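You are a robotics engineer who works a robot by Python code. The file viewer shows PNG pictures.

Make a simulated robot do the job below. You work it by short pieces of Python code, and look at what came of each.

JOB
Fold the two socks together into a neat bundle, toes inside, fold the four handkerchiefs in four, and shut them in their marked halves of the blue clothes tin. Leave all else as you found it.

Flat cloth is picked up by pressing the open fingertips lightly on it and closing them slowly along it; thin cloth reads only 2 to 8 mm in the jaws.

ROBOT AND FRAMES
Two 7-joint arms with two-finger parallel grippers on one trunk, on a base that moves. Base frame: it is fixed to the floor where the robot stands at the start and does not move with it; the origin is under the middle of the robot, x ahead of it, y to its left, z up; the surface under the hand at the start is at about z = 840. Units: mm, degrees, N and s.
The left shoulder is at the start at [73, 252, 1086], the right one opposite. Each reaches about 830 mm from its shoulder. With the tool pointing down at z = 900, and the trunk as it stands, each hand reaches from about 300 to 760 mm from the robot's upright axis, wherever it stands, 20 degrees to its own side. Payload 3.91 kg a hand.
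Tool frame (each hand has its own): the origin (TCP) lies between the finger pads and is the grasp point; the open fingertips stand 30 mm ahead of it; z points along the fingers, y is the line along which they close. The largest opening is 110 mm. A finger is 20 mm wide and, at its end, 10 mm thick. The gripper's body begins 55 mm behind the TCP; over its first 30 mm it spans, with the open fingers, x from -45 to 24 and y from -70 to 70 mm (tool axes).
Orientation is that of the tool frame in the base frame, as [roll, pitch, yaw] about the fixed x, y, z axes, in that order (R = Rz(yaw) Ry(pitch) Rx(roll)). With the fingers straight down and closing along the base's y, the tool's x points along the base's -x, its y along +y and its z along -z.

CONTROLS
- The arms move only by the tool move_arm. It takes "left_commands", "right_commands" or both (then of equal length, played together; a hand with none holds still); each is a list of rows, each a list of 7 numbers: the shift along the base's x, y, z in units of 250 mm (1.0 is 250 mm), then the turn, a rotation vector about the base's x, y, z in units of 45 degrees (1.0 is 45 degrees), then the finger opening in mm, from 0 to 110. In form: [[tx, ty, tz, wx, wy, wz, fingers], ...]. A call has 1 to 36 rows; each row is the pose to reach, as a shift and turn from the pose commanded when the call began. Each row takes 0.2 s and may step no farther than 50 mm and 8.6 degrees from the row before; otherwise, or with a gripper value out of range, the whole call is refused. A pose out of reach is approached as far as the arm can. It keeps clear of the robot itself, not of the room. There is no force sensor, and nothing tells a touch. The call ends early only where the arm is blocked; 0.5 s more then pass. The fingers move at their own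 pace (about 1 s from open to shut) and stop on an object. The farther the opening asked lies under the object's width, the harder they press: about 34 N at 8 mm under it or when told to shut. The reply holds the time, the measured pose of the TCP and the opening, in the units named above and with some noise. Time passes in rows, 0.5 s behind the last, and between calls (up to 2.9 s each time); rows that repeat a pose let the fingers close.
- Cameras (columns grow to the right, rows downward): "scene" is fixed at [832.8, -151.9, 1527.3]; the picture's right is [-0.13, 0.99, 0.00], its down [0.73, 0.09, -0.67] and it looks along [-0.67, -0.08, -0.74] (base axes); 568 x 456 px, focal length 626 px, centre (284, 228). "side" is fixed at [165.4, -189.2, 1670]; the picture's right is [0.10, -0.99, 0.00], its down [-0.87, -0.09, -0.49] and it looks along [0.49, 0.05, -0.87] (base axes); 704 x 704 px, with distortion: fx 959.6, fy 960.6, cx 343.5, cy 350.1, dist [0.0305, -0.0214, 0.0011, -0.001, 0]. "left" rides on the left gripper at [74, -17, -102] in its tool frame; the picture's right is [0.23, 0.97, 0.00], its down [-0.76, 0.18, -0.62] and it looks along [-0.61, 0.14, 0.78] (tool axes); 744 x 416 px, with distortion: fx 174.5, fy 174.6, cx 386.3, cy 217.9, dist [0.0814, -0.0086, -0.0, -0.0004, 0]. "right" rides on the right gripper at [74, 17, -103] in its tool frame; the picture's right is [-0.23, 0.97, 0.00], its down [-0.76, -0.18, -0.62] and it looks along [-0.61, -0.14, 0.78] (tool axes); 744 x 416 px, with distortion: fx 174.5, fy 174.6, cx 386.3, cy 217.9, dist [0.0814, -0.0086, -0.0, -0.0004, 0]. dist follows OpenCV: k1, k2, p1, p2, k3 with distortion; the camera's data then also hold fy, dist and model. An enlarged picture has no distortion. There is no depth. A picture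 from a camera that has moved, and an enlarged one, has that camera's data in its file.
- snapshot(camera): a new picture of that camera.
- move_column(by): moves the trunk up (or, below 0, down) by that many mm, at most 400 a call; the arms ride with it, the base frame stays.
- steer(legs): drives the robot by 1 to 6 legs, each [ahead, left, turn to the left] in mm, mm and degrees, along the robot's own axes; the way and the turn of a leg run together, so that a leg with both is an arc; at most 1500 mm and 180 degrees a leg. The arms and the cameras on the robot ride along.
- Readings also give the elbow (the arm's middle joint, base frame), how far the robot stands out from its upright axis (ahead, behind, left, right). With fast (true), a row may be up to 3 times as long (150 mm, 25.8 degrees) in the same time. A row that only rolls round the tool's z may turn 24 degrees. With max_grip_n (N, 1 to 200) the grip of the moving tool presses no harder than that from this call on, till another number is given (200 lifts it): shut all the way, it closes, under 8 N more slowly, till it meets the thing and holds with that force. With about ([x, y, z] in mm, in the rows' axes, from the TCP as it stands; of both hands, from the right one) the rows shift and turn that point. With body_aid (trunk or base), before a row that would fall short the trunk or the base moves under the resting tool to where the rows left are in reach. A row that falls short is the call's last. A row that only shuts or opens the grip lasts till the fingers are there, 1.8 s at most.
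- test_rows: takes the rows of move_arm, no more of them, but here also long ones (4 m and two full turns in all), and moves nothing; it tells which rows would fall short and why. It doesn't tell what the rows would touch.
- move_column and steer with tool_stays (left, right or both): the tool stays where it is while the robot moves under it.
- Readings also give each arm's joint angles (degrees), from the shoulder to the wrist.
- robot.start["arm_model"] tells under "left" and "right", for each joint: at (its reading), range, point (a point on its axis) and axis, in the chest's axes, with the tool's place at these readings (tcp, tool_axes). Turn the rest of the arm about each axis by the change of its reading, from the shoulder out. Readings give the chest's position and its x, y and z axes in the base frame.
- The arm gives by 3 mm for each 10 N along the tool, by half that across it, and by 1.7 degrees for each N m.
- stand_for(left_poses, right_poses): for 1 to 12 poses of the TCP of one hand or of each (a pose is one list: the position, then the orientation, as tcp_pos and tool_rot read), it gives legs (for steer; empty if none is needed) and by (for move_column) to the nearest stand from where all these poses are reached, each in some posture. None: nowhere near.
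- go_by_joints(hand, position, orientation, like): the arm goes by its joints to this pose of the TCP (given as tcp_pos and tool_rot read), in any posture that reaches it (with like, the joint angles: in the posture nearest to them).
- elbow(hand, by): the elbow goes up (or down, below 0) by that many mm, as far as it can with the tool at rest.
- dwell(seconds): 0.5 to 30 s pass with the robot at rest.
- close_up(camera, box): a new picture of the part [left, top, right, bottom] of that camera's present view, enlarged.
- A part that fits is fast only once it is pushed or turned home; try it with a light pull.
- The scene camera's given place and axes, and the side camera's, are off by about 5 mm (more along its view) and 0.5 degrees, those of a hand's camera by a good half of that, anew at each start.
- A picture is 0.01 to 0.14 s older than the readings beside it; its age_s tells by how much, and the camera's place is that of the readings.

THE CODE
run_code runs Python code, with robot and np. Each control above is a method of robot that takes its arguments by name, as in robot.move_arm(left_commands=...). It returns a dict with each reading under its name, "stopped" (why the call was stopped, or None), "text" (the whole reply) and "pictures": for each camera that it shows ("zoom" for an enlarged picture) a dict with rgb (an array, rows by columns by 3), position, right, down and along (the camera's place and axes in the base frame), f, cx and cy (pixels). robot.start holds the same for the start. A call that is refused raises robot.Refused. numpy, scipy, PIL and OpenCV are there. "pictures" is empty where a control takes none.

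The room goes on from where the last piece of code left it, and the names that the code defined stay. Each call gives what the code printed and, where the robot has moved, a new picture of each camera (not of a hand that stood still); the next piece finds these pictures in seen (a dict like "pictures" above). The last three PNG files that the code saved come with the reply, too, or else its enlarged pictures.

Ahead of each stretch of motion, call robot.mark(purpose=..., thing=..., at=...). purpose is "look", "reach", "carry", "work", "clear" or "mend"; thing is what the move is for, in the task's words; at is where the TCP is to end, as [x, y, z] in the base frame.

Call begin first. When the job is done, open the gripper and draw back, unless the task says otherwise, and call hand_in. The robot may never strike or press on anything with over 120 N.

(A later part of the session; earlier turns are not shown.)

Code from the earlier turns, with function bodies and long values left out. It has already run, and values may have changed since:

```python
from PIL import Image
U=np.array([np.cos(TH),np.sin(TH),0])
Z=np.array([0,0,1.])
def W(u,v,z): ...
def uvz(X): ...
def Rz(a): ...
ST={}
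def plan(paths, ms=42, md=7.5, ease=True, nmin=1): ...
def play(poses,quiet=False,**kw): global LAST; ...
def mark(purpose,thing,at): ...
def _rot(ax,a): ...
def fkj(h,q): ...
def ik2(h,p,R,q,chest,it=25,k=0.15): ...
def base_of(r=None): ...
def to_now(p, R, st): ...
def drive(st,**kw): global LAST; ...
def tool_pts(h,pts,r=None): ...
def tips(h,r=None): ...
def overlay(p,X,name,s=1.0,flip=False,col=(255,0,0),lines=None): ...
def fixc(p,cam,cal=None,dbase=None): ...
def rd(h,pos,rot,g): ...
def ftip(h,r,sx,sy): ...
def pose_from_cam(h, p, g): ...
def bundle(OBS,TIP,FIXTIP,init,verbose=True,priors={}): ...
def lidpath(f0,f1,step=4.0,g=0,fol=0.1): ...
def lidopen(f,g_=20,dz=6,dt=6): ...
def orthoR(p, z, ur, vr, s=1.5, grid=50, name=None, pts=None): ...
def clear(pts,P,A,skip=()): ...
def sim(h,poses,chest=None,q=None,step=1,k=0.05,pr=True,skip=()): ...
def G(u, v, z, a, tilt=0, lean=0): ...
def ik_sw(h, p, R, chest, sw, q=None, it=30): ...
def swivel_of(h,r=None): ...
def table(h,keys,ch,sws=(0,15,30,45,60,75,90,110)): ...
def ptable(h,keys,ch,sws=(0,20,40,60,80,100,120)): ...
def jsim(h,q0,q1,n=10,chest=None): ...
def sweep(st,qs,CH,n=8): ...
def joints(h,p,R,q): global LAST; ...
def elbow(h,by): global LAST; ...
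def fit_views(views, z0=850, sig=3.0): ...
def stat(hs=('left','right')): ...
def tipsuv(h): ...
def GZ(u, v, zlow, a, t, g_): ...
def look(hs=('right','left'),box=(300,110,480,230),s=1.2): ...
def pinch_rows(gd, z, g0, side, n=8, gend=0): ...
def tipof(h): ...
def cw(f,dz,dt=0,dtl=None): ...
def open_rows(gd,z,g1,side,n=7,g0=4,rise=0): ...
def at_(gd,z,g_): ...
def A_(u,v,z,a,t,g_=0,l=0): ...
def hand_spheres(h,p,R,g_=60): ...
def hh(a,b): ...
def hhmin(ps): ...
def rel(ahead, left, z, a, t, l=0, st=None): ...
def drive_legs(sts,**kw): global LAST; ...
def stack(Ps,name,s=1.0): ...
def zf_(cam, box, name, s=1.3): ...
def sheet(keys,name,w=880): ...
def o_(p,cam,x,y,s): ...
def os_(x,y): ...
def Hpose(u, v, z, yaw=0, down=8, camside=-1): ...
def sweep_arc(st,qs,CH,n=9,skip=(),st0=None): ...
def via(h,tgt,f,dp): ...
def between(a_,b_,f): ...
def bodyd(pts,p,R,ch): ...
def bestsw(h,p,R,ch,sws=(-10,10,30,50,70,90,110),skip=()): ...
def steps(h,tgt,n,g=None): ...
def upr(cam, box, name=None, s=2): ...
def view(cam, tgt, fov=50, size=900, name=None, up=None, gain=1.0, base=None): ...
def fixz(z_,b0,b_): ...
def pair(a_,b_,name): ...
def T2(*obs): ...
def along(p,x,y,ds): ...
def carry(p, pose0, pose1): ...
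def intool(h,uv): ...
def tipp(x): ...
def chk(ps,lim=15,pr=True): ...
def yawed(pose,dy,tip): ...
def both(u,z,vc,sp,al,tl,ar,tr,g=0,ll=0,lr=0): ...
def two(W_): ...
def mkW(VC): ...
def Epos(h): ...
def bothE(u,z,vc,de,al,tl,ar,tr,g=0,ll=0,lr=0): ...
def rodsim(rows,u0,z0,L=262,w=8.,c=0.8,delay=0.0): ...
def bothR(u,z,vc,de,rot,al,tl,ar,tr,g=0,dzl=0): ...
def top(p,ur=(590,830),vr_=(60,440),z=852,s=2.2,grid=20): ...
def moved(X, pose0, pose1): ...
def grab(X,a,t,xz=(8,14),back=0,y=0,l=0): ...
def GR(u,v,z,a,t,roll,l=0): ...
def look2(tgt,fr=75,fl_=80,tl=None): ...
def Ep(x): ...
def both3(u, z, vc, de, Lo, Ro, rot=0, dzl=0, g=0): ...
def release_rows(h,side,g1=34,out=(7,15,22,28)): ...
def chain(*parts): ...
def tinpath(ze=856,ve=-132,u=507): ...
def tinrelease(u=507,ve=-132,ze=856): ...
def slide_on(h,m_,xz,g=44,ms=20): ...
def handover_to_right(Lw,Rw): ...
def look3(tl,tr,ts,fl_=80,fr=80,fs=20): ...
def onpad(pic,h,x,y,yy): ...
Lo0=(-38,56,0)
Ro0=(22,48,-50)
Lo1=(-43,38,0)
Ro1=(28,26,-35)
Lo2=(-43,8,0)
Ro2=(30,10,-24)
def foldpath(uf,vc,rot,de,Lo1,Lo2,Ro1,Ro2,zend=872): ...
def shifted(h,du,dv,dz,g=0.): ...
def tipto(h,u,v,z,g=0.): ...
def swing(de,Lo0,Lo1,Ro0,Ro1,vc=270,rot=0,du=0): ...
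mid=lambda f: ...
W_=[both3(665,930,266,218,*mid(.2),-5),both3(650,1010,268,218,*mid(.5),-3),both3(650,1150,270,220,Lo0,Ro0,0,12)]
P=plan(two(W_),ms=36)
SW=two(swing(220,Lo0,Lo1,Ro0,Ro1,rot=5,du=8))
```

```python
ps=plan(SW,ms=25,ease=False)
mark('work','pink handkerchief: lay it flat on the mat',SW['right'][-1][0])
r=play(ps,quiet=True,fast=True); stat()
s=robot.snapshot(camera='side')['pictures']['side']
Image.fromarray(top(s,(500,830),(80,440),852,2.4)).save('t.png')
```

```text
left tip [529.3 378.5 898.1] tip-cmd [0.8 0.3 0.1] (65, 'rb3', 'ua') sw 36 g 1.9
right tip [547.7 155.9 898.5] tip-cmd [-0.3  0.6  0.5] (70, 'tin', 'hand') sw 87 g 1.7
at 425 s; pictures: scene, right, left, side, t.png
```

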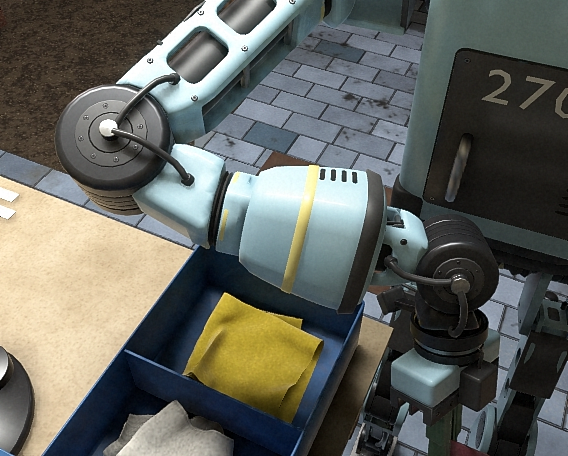

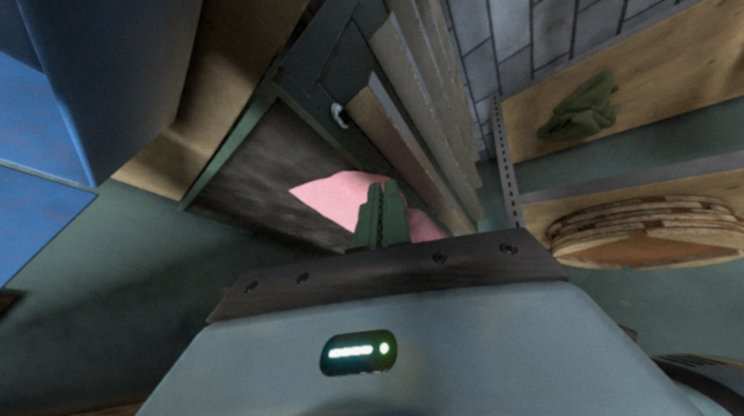

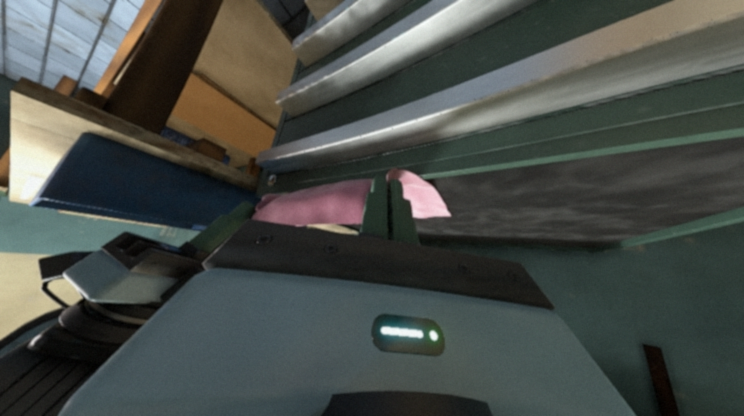

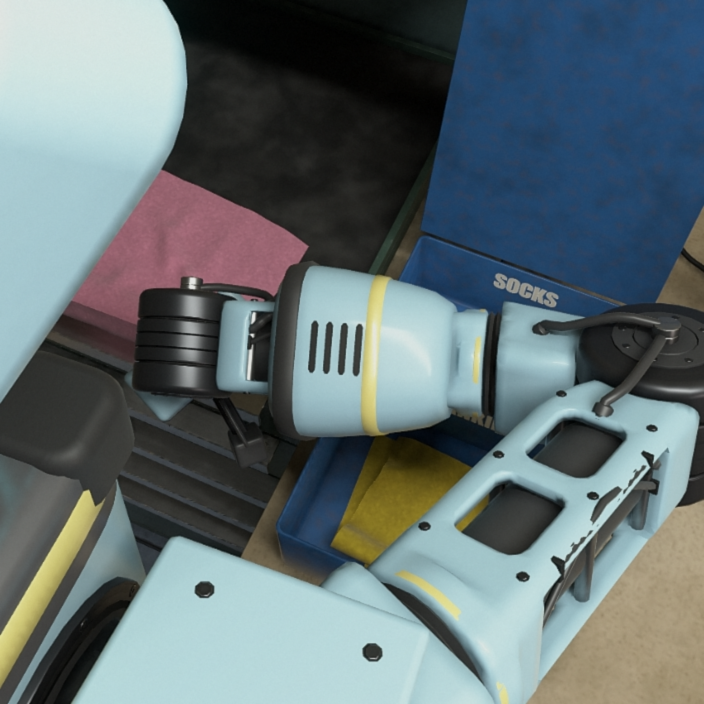

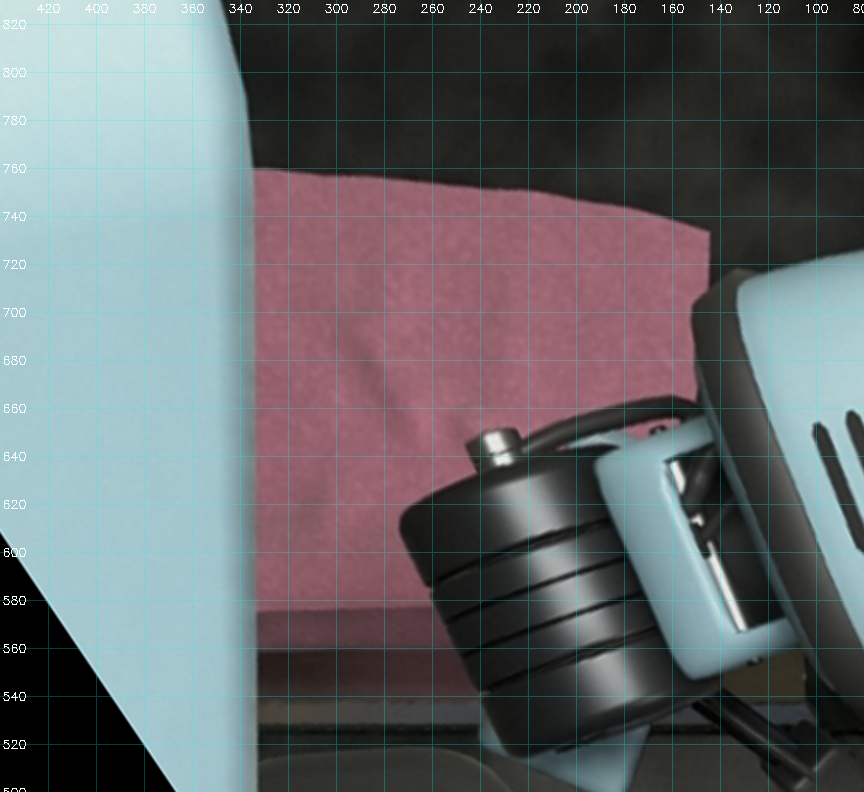

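```python
l=robot.snapshot(camera='left')['pictures']['left']; rr=robot.snapshot(camera='right')['pictures']['right']
a=top(l,(500,830),(80,440),852,2.0); b=top(rr,(500,830),(80,440),852,2.0)
Image.fromarray(np.hstack([a,b])).save('t.png')
```

```text
at 425 s; pictures: t.png
```

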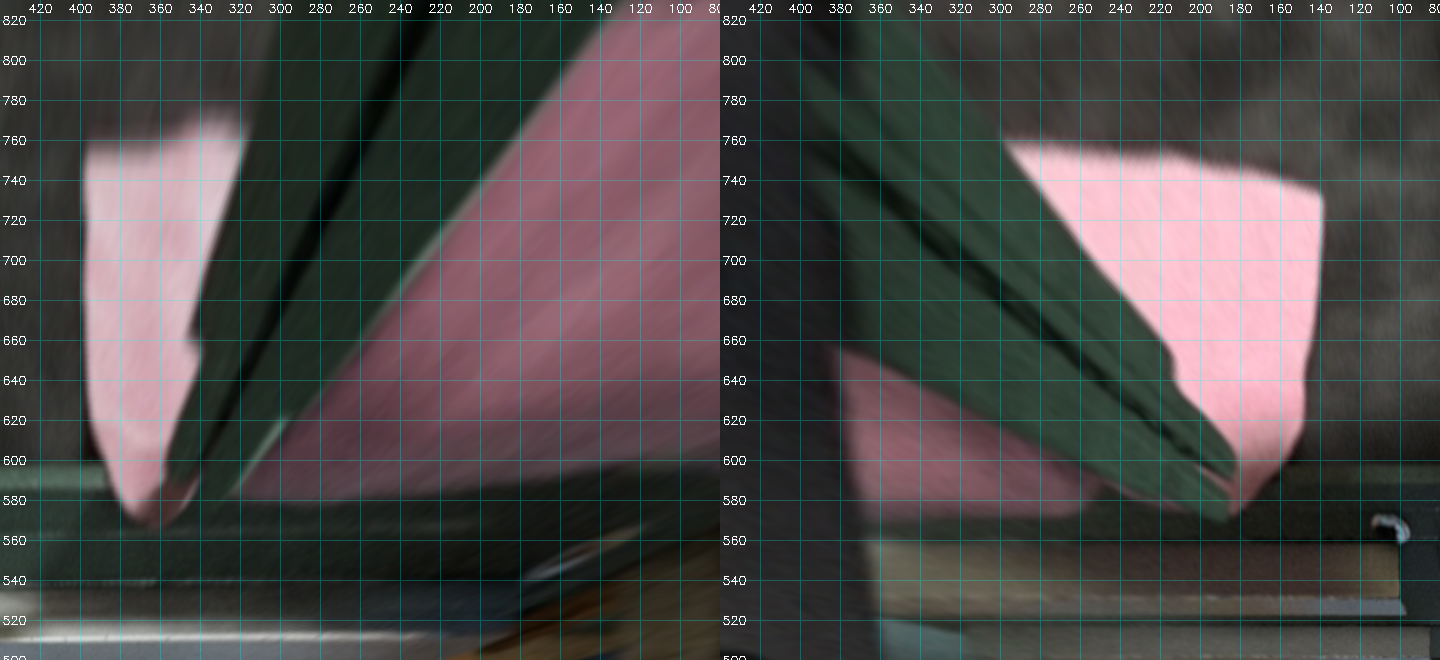

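```python
Lv=view('left',(560,180,880),fov=50,size=900,gain=1.5); Rv=view('right',(580,160,875),fov=70,size=900,gain=1.3)
pair(Lv,Rv,'p.png')
Sv=view('scene',(570,150,880),fov=22,size=800,gain=1.5,name='s.png')
```

```text
at 425 s; pictures: p.png, s.png
```

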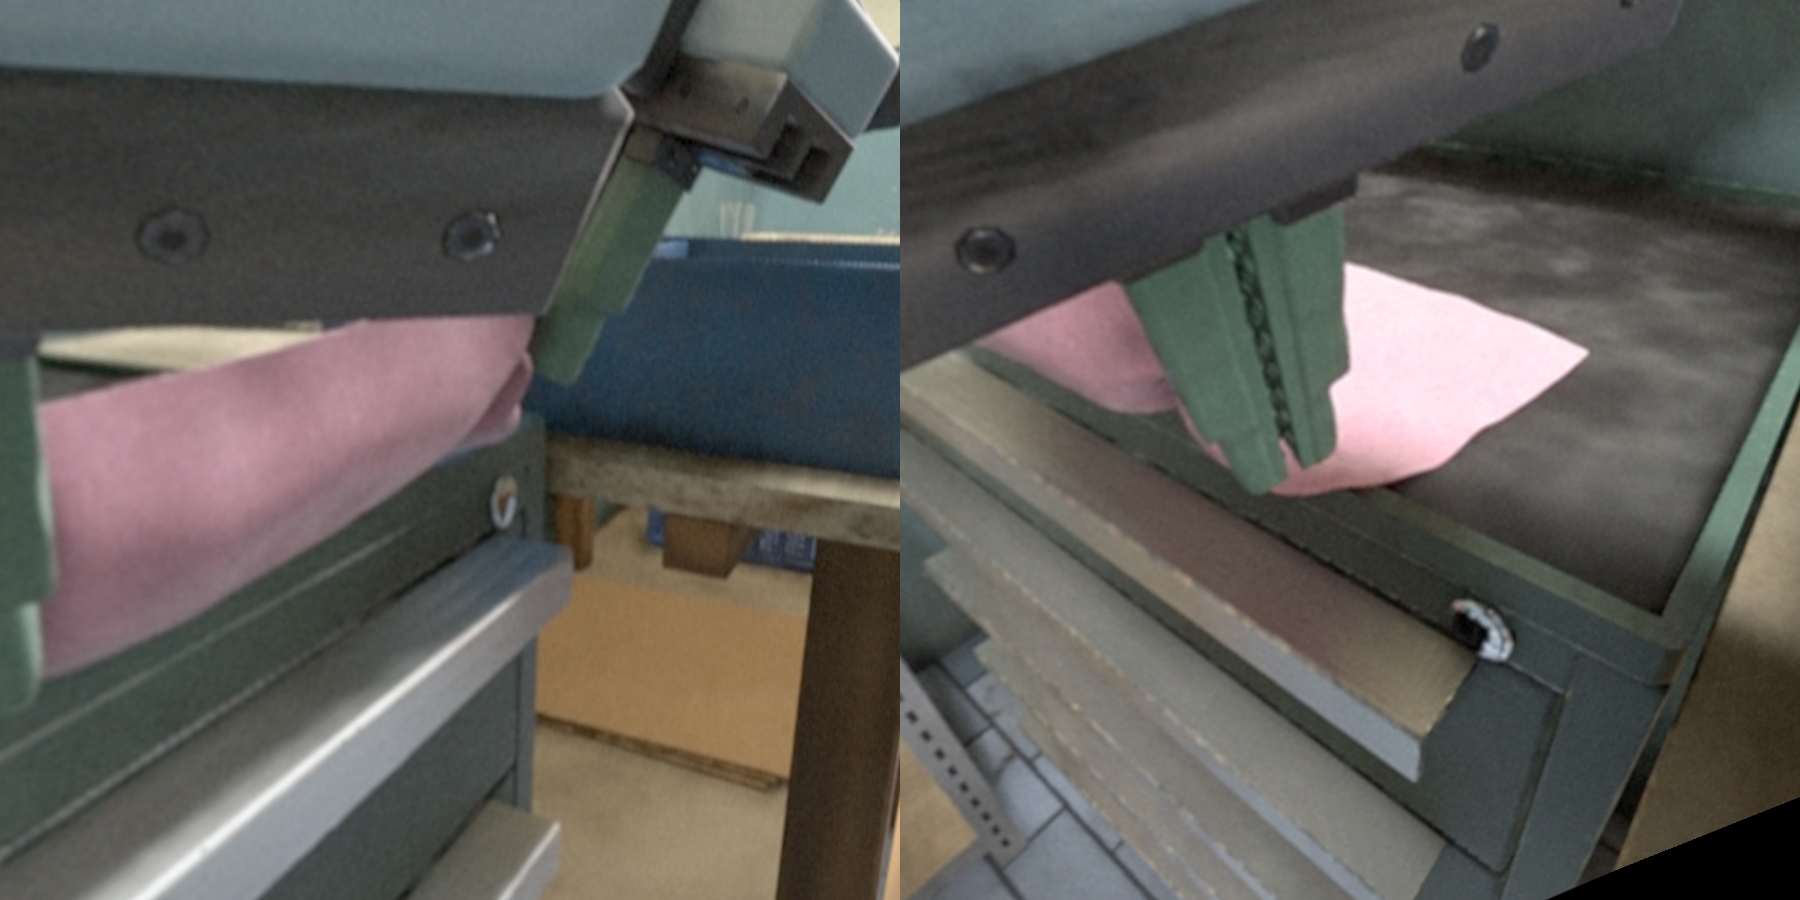

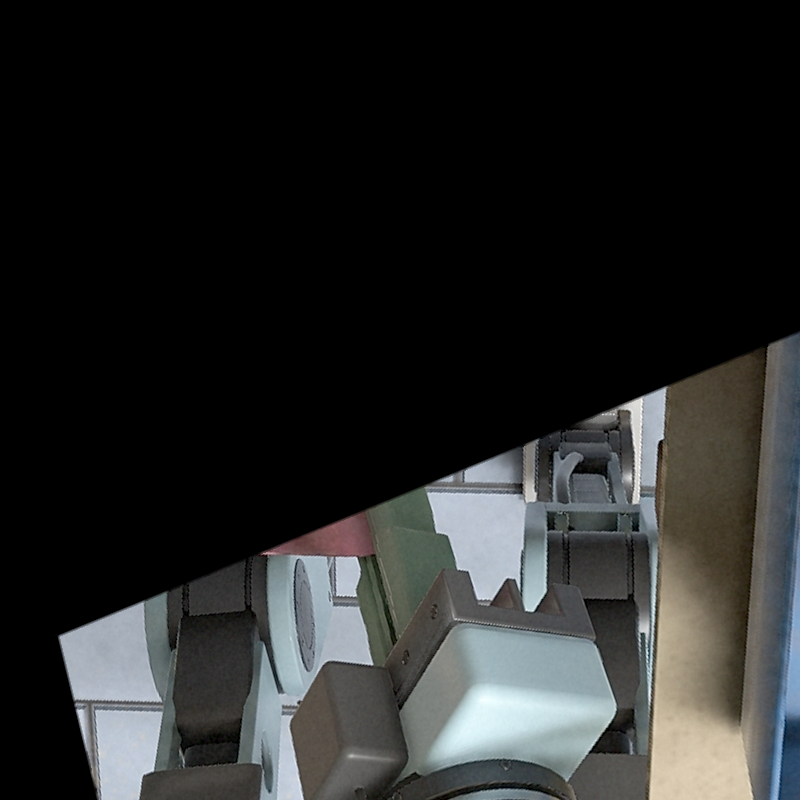

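```python
Lo2=(-43,8,0); Ro2=(30,10,-24); de=220
def foldpath2(uf,vc,rot,de,Lo1,Lo2,Ro1,Ro2,zend=872,rot0=0):
    ks=[(566,934),(uf-92,947),(uf-42,929),(uf-10,895),(uf,zend)]; fs=[0.15,0.4,0.7,0.92,1]; fr=[0.35,0.75,0.95,1,1]
    return [both3(u,z,270+(vc-270)*f,de,np.array(Lo1)+(np.array(Lo2)-Lo1)*f,np.array(Ro1)+(np.array(Ro2)-Ro1)*f,rot0+(rot-rot0)*g,4*f) for (u,z),f,g in zip(ks,fs,fr)]
FP=two(foldpath2(701,270,-8,de,Lo1,Lo2,Ro1,Ro2,rot0=5))
for a,b in zip(FP['left'],FP['right']): print(uvz(tipp(a)).round(),uvz(tipp(b)).round())
ps=plan(FP,ms=24); print(chk(ps,lim=10))
```

```text
[418. 537. 935.] [490. 324. 934.]
[468. 555. 949.] [521. 334. 947.]
[520. 574. 932.] [564. 348. 929.]
[552. 585. 899.] [593. 358. 895.]
[561. 589. 876.] [602. 361. 872.]
left clear (53, 'rpost', 'ua', 8) margin 10 err 0.0 body 188 q [ 51.  19. -37.  77.  42. -97. -25.] elb [ 416.  523. 1042.]
right clear (63, 'lid0', 'hand', 11) margin 19 err 0.0 body 170 q [ 80.  18. -95.  85.  66. -73.  30.] elb [ 537. -139. 1158.]
rows 12 hand-hand 137
True
at 425 s; pictures: none, as the robot has not moved
```

```python
eL,eR=tipp(FP['left'][-1]),tipp(FP['right'][-1]); print(eL.round(),eR.round())
if abs(eL[0]-717)<8 and abs(eR[0]-686)<8:
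    mark('work','pink handkerchief: first fold',FP['right'][-1][0])
    r=play(ps,quiet=True); stat()
    s=robot.snapshot(camera='side')['pictures']['side'];l=robot.snapshot(camera='left')['pictures']['left']; rr=robot.snapshot(camera='right')['pictures']['right']
    Image.fromarray(np.hstack([top(p,(570,810),(100,440),852,1.9) for p in (l,s,rr)])).save('t.png')
```

```text
[717. 384. 876.] [685. 155. 872.]
left tip [718.5 384.7 876. ] tip-cmd [ 1.5  0.6 -0. ] (70, 'wshelf', 'fa') sw 37 g 1.9
right tip [685.2 154.9 872.9] tip-cmd [0.4 0.4 0.9] (64, 'lid0', 'hand') sw 87 g 1.7
at 428 s; pictures: scene, right, left, side, t.png
```

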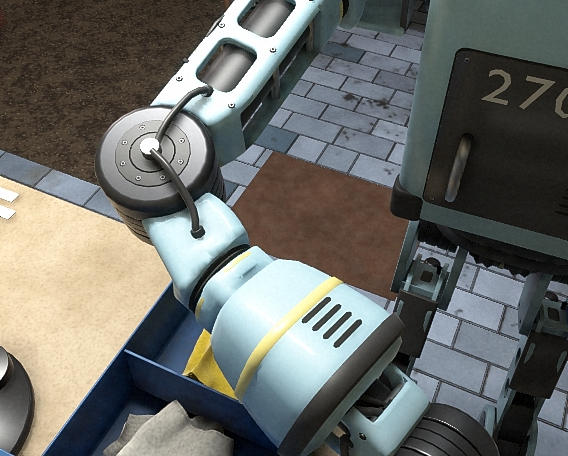

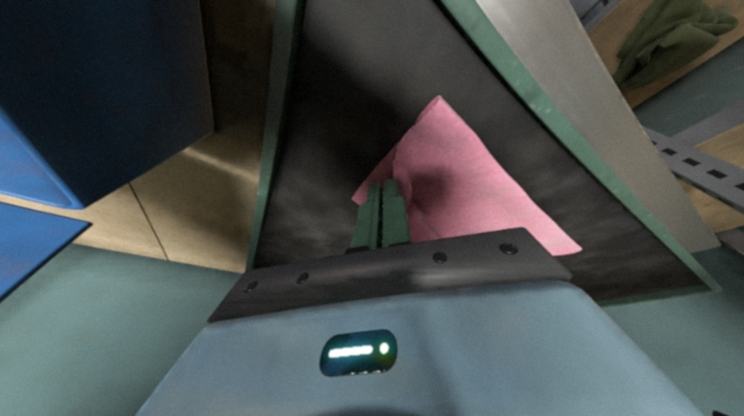

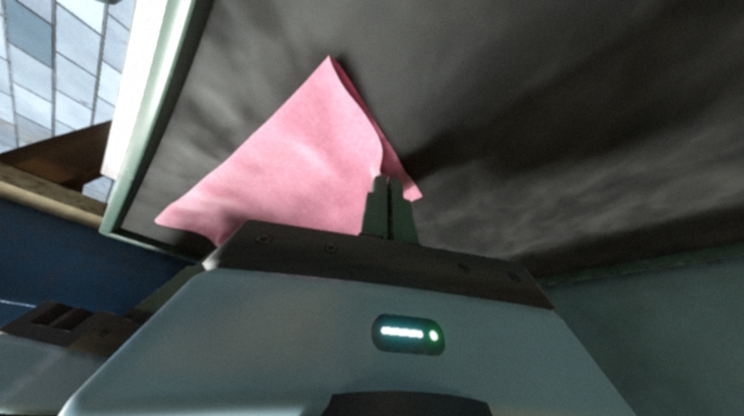

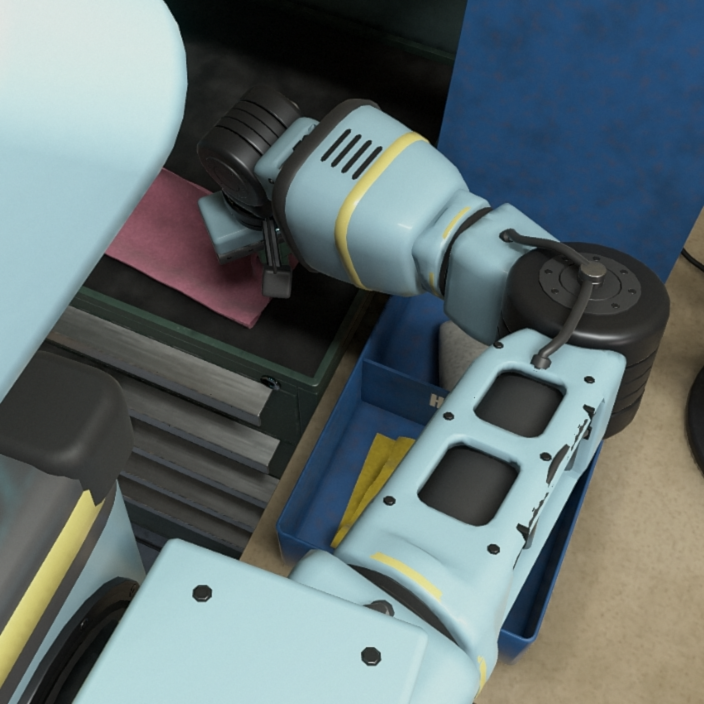

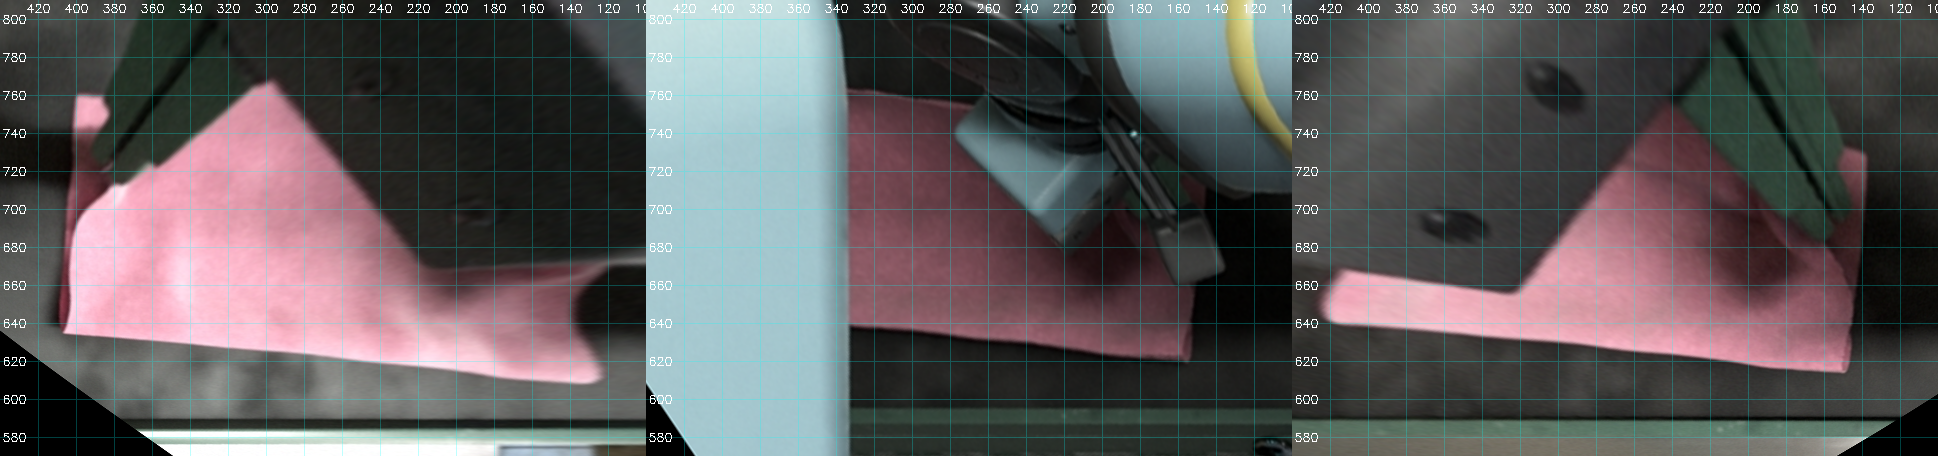

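```python
gm=dict(u=694,v=273,a=-5,t=0)
def lowto(h,du,z):
    p,R,g=ST[h]; t=tipp(ST[h]); return (p+U*du+Z*(z-t[2]),R,g)
ps=chain(lambda: plan({'left':[lowto('left',6,864)],'right':[lowto('right',7,860)]},ms=14,ease=False),
         lambda: {'left':release_rows('left',1,32,(6,13,18,22)),'right':release_rows('right',-1,32,(6,13,18,22))},
         lambda: plan({'left':[(*GR(748,432,925,-42,14,0),36),(*GR(760,450,955,-40,22,0),40),(*GR(765,460,965,-38,26,0),44)],
                       'right':[(*GR(690,165,915,22,7,-16),50),(*G(694,235,912,2,1),72),at_(gm,890,80)]},ms=34))
if chk(ps,lim=10):
    mark('clear','pink handkerchief: let go of the corners',ps['right'][-1][0])
    r=play(ps,quiet=True); stat()
    s=robot.snapshot(camera='side')['pictures']['side'];l=robot.snapshot(camera='left')['pictures']['left']; rr=robot.snapshot(camera='right')['pictures']['right']
    Image.fromarray(np.hstack([top(p,(570,810),(100,440),852,1.9) for p in (l,s,rr)])).save('t.png')
```

```text
left clear (29, 'rb3', 'ua', 13) margin 18 err 0.0 body 228 q [ 50.  25. -22.  82.  48. -91. -23.] elb [ 404.  567. 1055.]
right clear (44, 'lid1', 'hand', 4) margin 14 err 0.0 body 209 q [ 80.  -9. -88.  47.  74. -82.  67.] elb [ 525.   20. 1162.]
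rows 14 hand-hand 80
left tip [766.6 460.2 965.4] tip-cmd [1.6 0.2 0.4] (31, 'rpost', 'ua') sw 33 g 48.8
right tip [694.4 274.  890. ] tip-cmd [0.4 1.  0. ] (65, 'wshelf', 'fa') sw 77 g 79.6
at 432 s; pictures: scene, right, left, side, t.png
```

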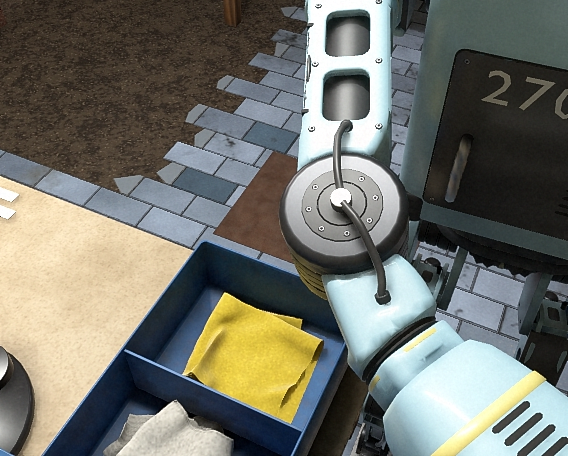

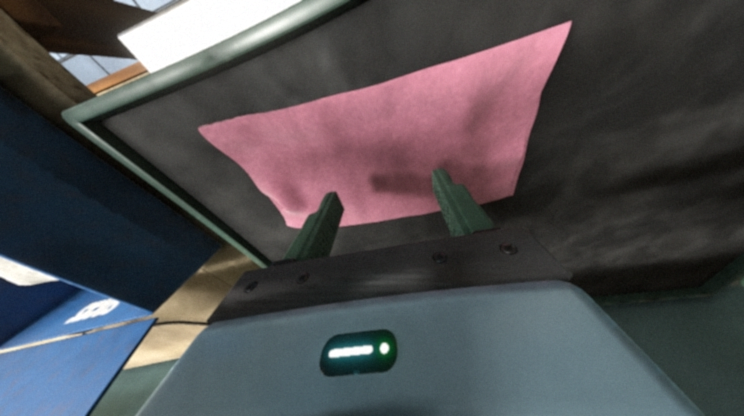

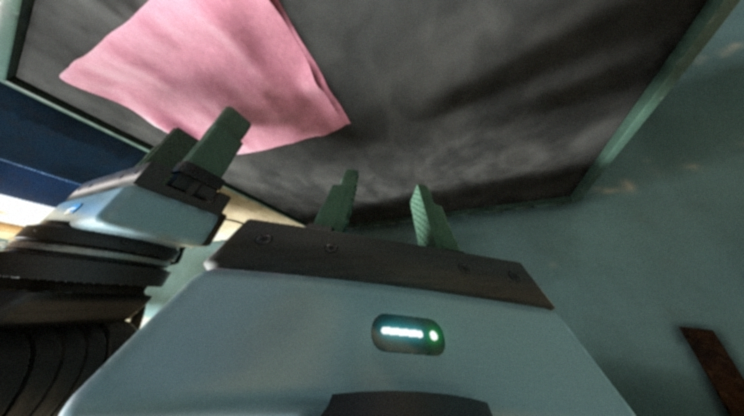

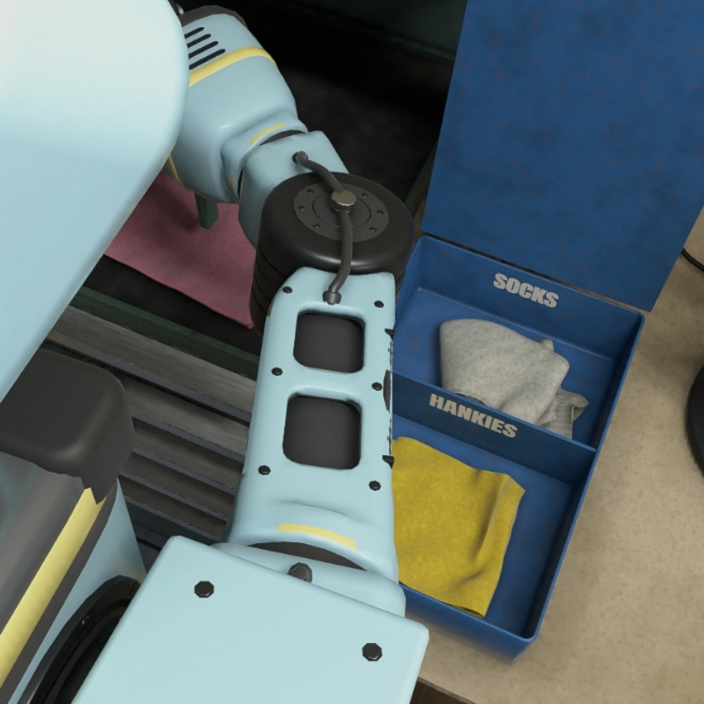

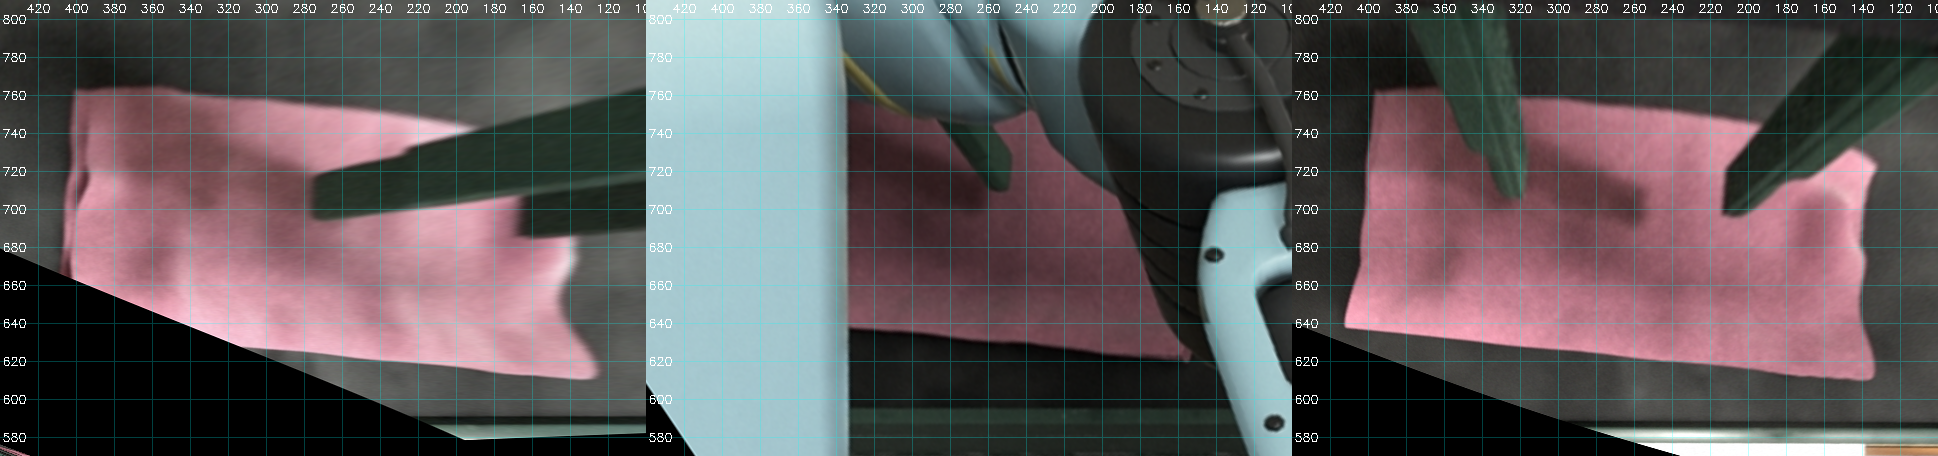

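```python
gm=dict(u=691,v=273,a=-6,t=0)
mark('reach','pink handkerchief: middle of the strip',at_(gm,848.5,80)[0])
ps=plan({'right':[at_(gm,858,80),at_(gm,848.5,80)]},ms=12)
r=play(ps,quiet=True,max_grip_n=200); stat()
P0=robot.snapshot(camera='right')['pictures']['right']
```

```text
left tip [766.1 460.  965.2] tip-cmd [1.1 0.  0.2] (32, 'rpost', 'ua') sw 33 g 43.9
right tip [691.4 273.4 851. ] tip-cmd [0.4 0.4 2.5] (88, 'wshelf', 'fa') sw 78 g 79.6
at 433 s; pictures: scene, right, left, side
```

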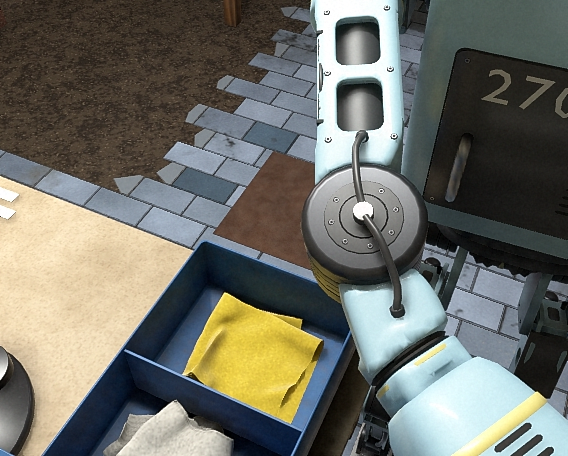

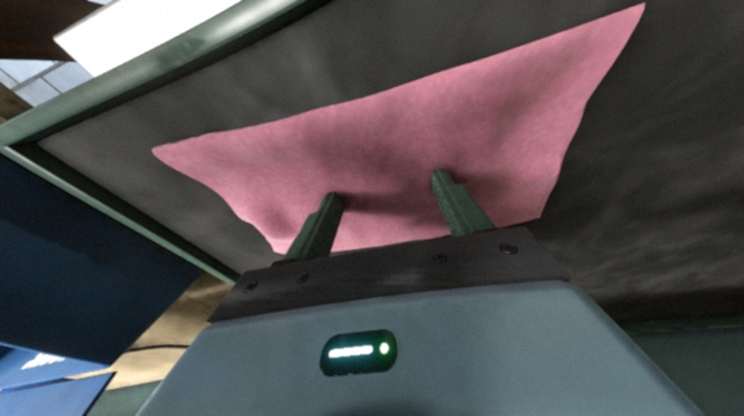

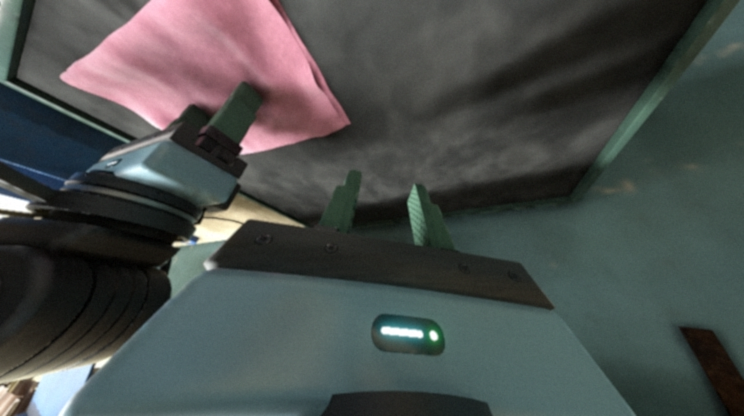

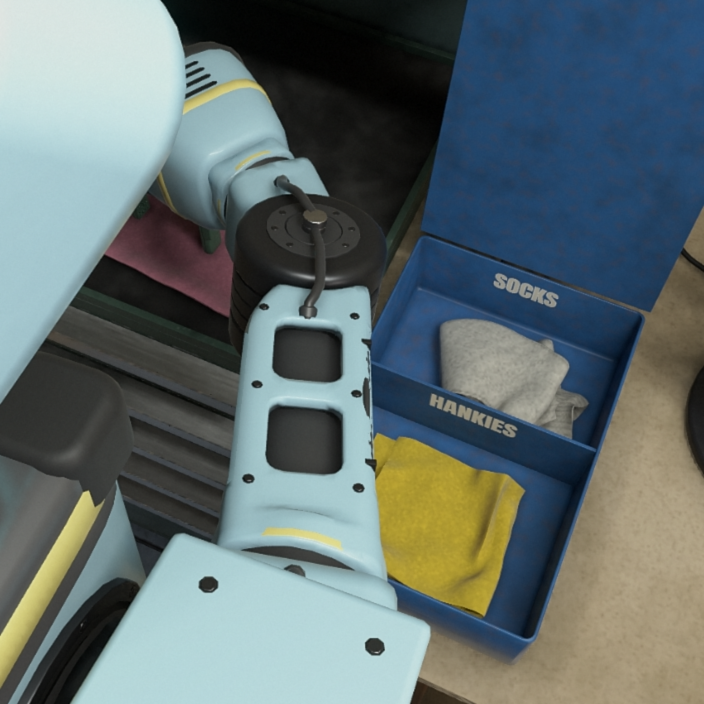

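```python
mark('work','pink handkerchief: pinch the middle for the second fold',at_(gm,848.5,0)[0])
r=play({'right':pinch_rows(gm,848.5,80,0,n=10)},quiet=True); stat()
P1=robot.snapshot(camera='right')['pictures']['right']; l=robot.snapshot(camera='left')['pictures']['left']
Image.fromarray(np.hstack([top(p,(570,810),(100,440),852,1.9) for p in (l,P0,P1)])).save('t.png')
```

```text
left tip [765.7 460.1 965.3] tip-cmd [0.7 0.1 0.3] (32, 'rb3', 'ua') sw 33 g 43.9
right tip [692.2 273.9 850.9] tip-cmd [1.2 0.9 2.4] (88, 'wshelf', 'fa') sw 78 g 9.5
at 438 s; pictures: scene, right, side, t.png
```

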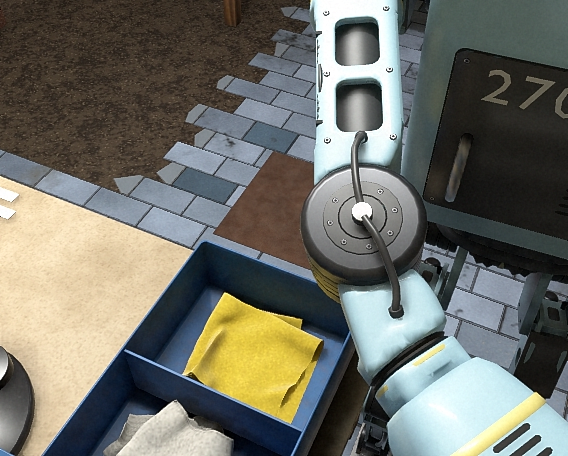

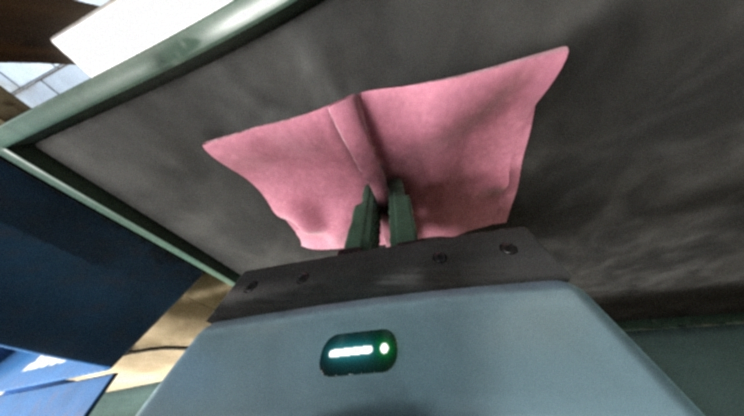

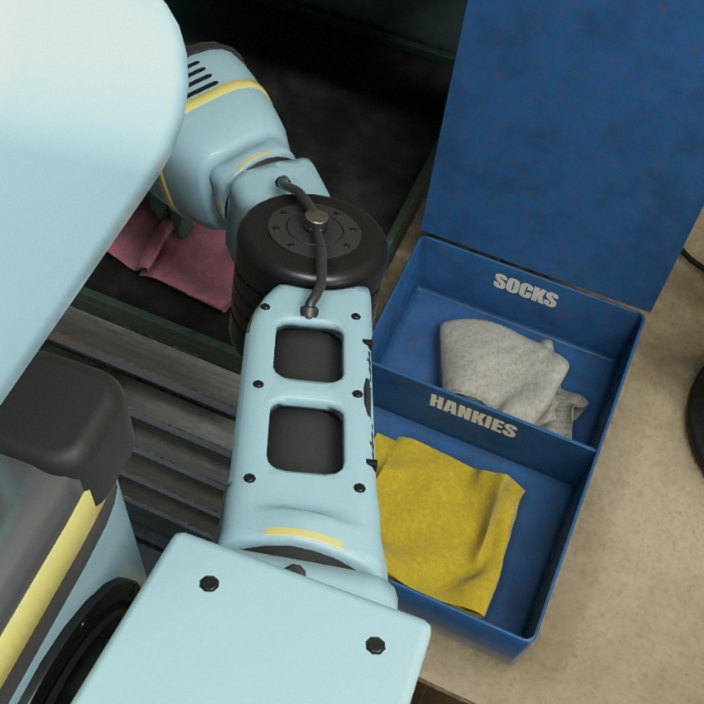

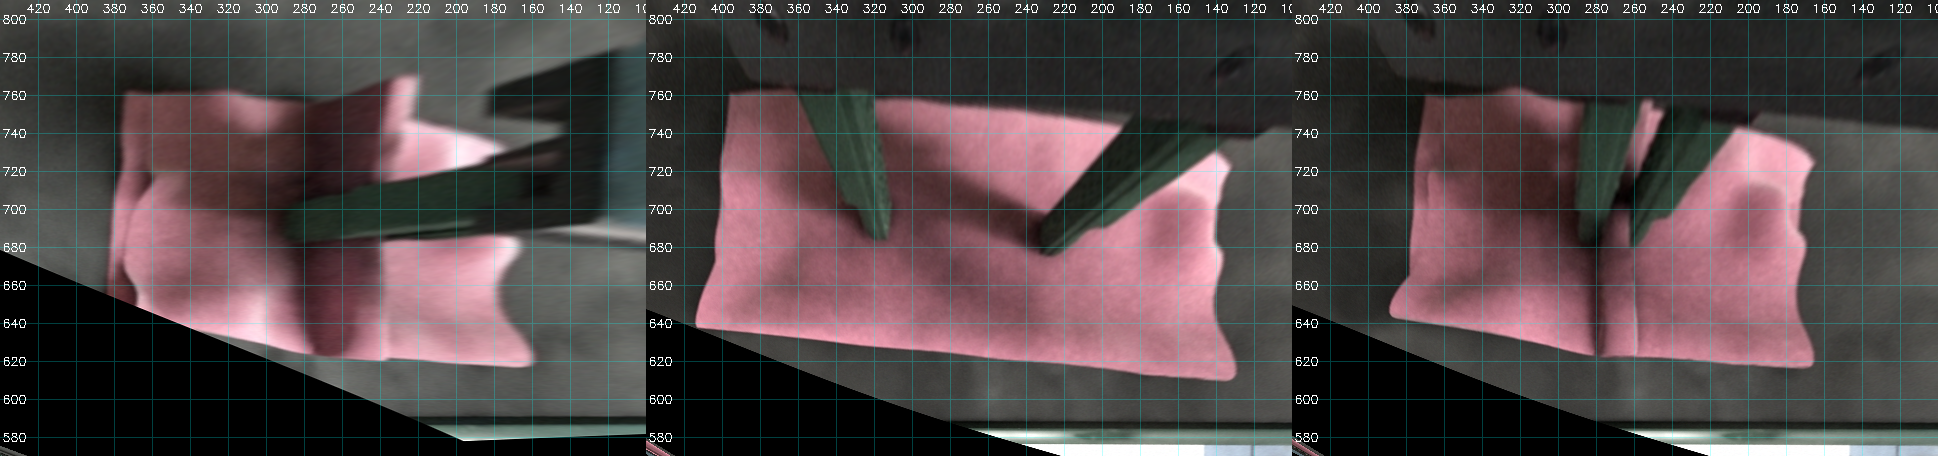

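```python
Lv,Rv,Sv=look3((692,274,865),(688,274,858),(670,274,860),fl_=40,fr=40,fs=10)
```

```text
at 438 s; pictures: p.png, s.png
```

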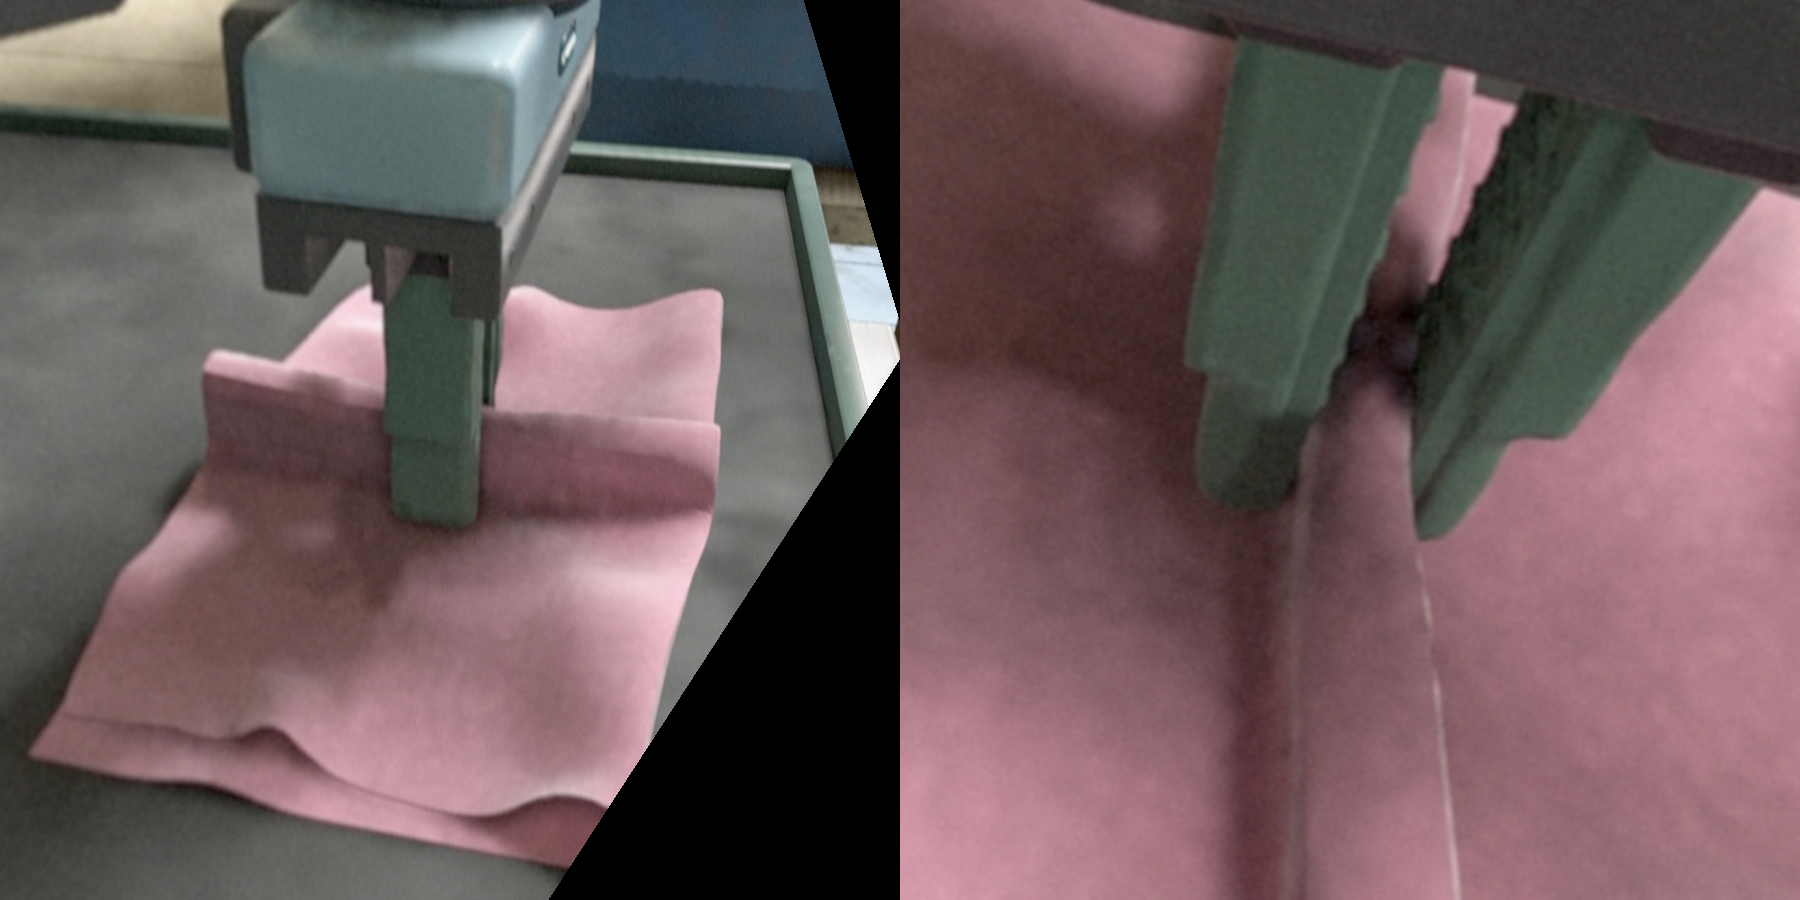

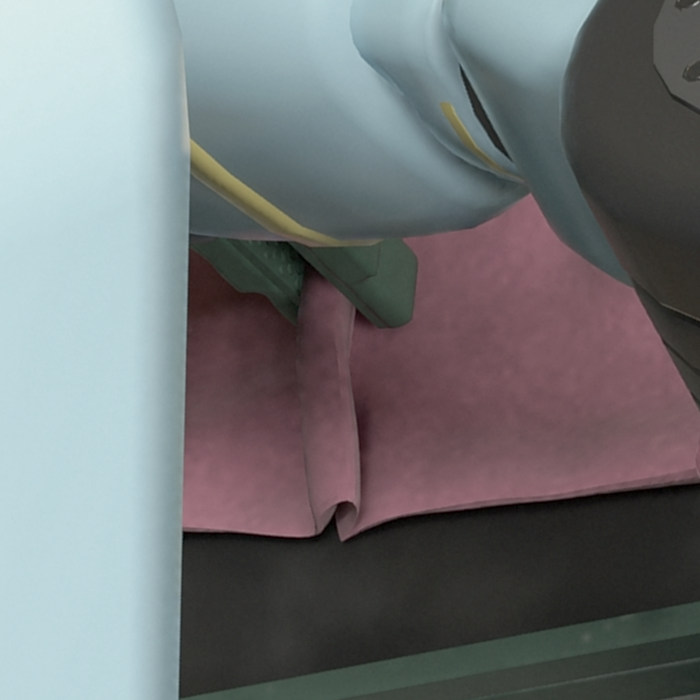

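```python
p0,R0,_=at_(gm,848.5,0); y0=R0.as_matrix()[:,1]; print(uvz(p0+y0*10)-uvz(p0))
def pr(g,dz,gc=None): return (p0+y0*((g if gc is None else gc)-9.5)/2+Z*dz,R0,float(g))
rows=[pr(14,5,12),pr(26,8),pr(40,8),pr(50,7),pr(50,3),pr(50,-0.5),pr(50,-0.5),pr(44,-0.5),pr(38,-0.5),pr(33,-0.5),pr(28,-0.5)]
mark('mend','pink handkerchief: draw the left half in evenly',rows[-1][0])
r=play({'right':rows},quiet=True); stat()
Lv,Rv,Sv=look3((692,274,865),(688,274,858),(670,274,860),fl_=44,fr=70,fs=10)
```

```text
[1.  9.9 0. ]
!! time_s: 439.2
left_tcp_pos: [864.1, 208.7, 992.4]
left_tool_rot: [179.8, 25.9, 123.7]
left_grip_width: 43.9
left_joint angles: [50.5, 25.0, -21.2, 81.8, 46.8, -91.4, -22.9]
left_elbow: [561.0, 410.1, 1054.0]
right_tcp_pos: [751.4, 62.2, 883.1]
right_tool_rot: [-179.8, -0.1, 155.7]
right_grip_width: 50.2
right_joint angles: [76.4, -17.9, -88.2, 31.1, 72.3, -77.5, 61.1]
right_elbow: [496.1, -93.1, 1150.1]
right hand out of reach, approached as far as the arm can: row 6 (row 6: the arm would meet the robot's body; short by 5.0 mm and 0.0 degrees)
right joints allow a turn about the tool's z of: [0.0, -230.0]
trunk travel left (down, up): [-513.0, 2.0]
robot x, y, heading: [239.4, 93.5, -13.9]
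stands out: [610.0, 280.0, 460.0, 320.0]
chest position: [227.0, 98.1, 1261.1]
chest axes: [[0.9628, -0.2376, -0.1283], [0.2396, 0.9709, 0.0], [0.1246, -0.0308, 0.9917]]
left tip [766.1 460.1 965.4] tip-cmd [1.1 0.1 0.4] (32, 'rb3', 'ua') sw 33 g 43.9
right tip [694.3 293.7 853.1] tip-cmd [0. 0. 0.] (85, 'wshelf', 'fa') sw 77 g 50.2
at 439 s; pictures: scene, right, side, p.png, s.png
```

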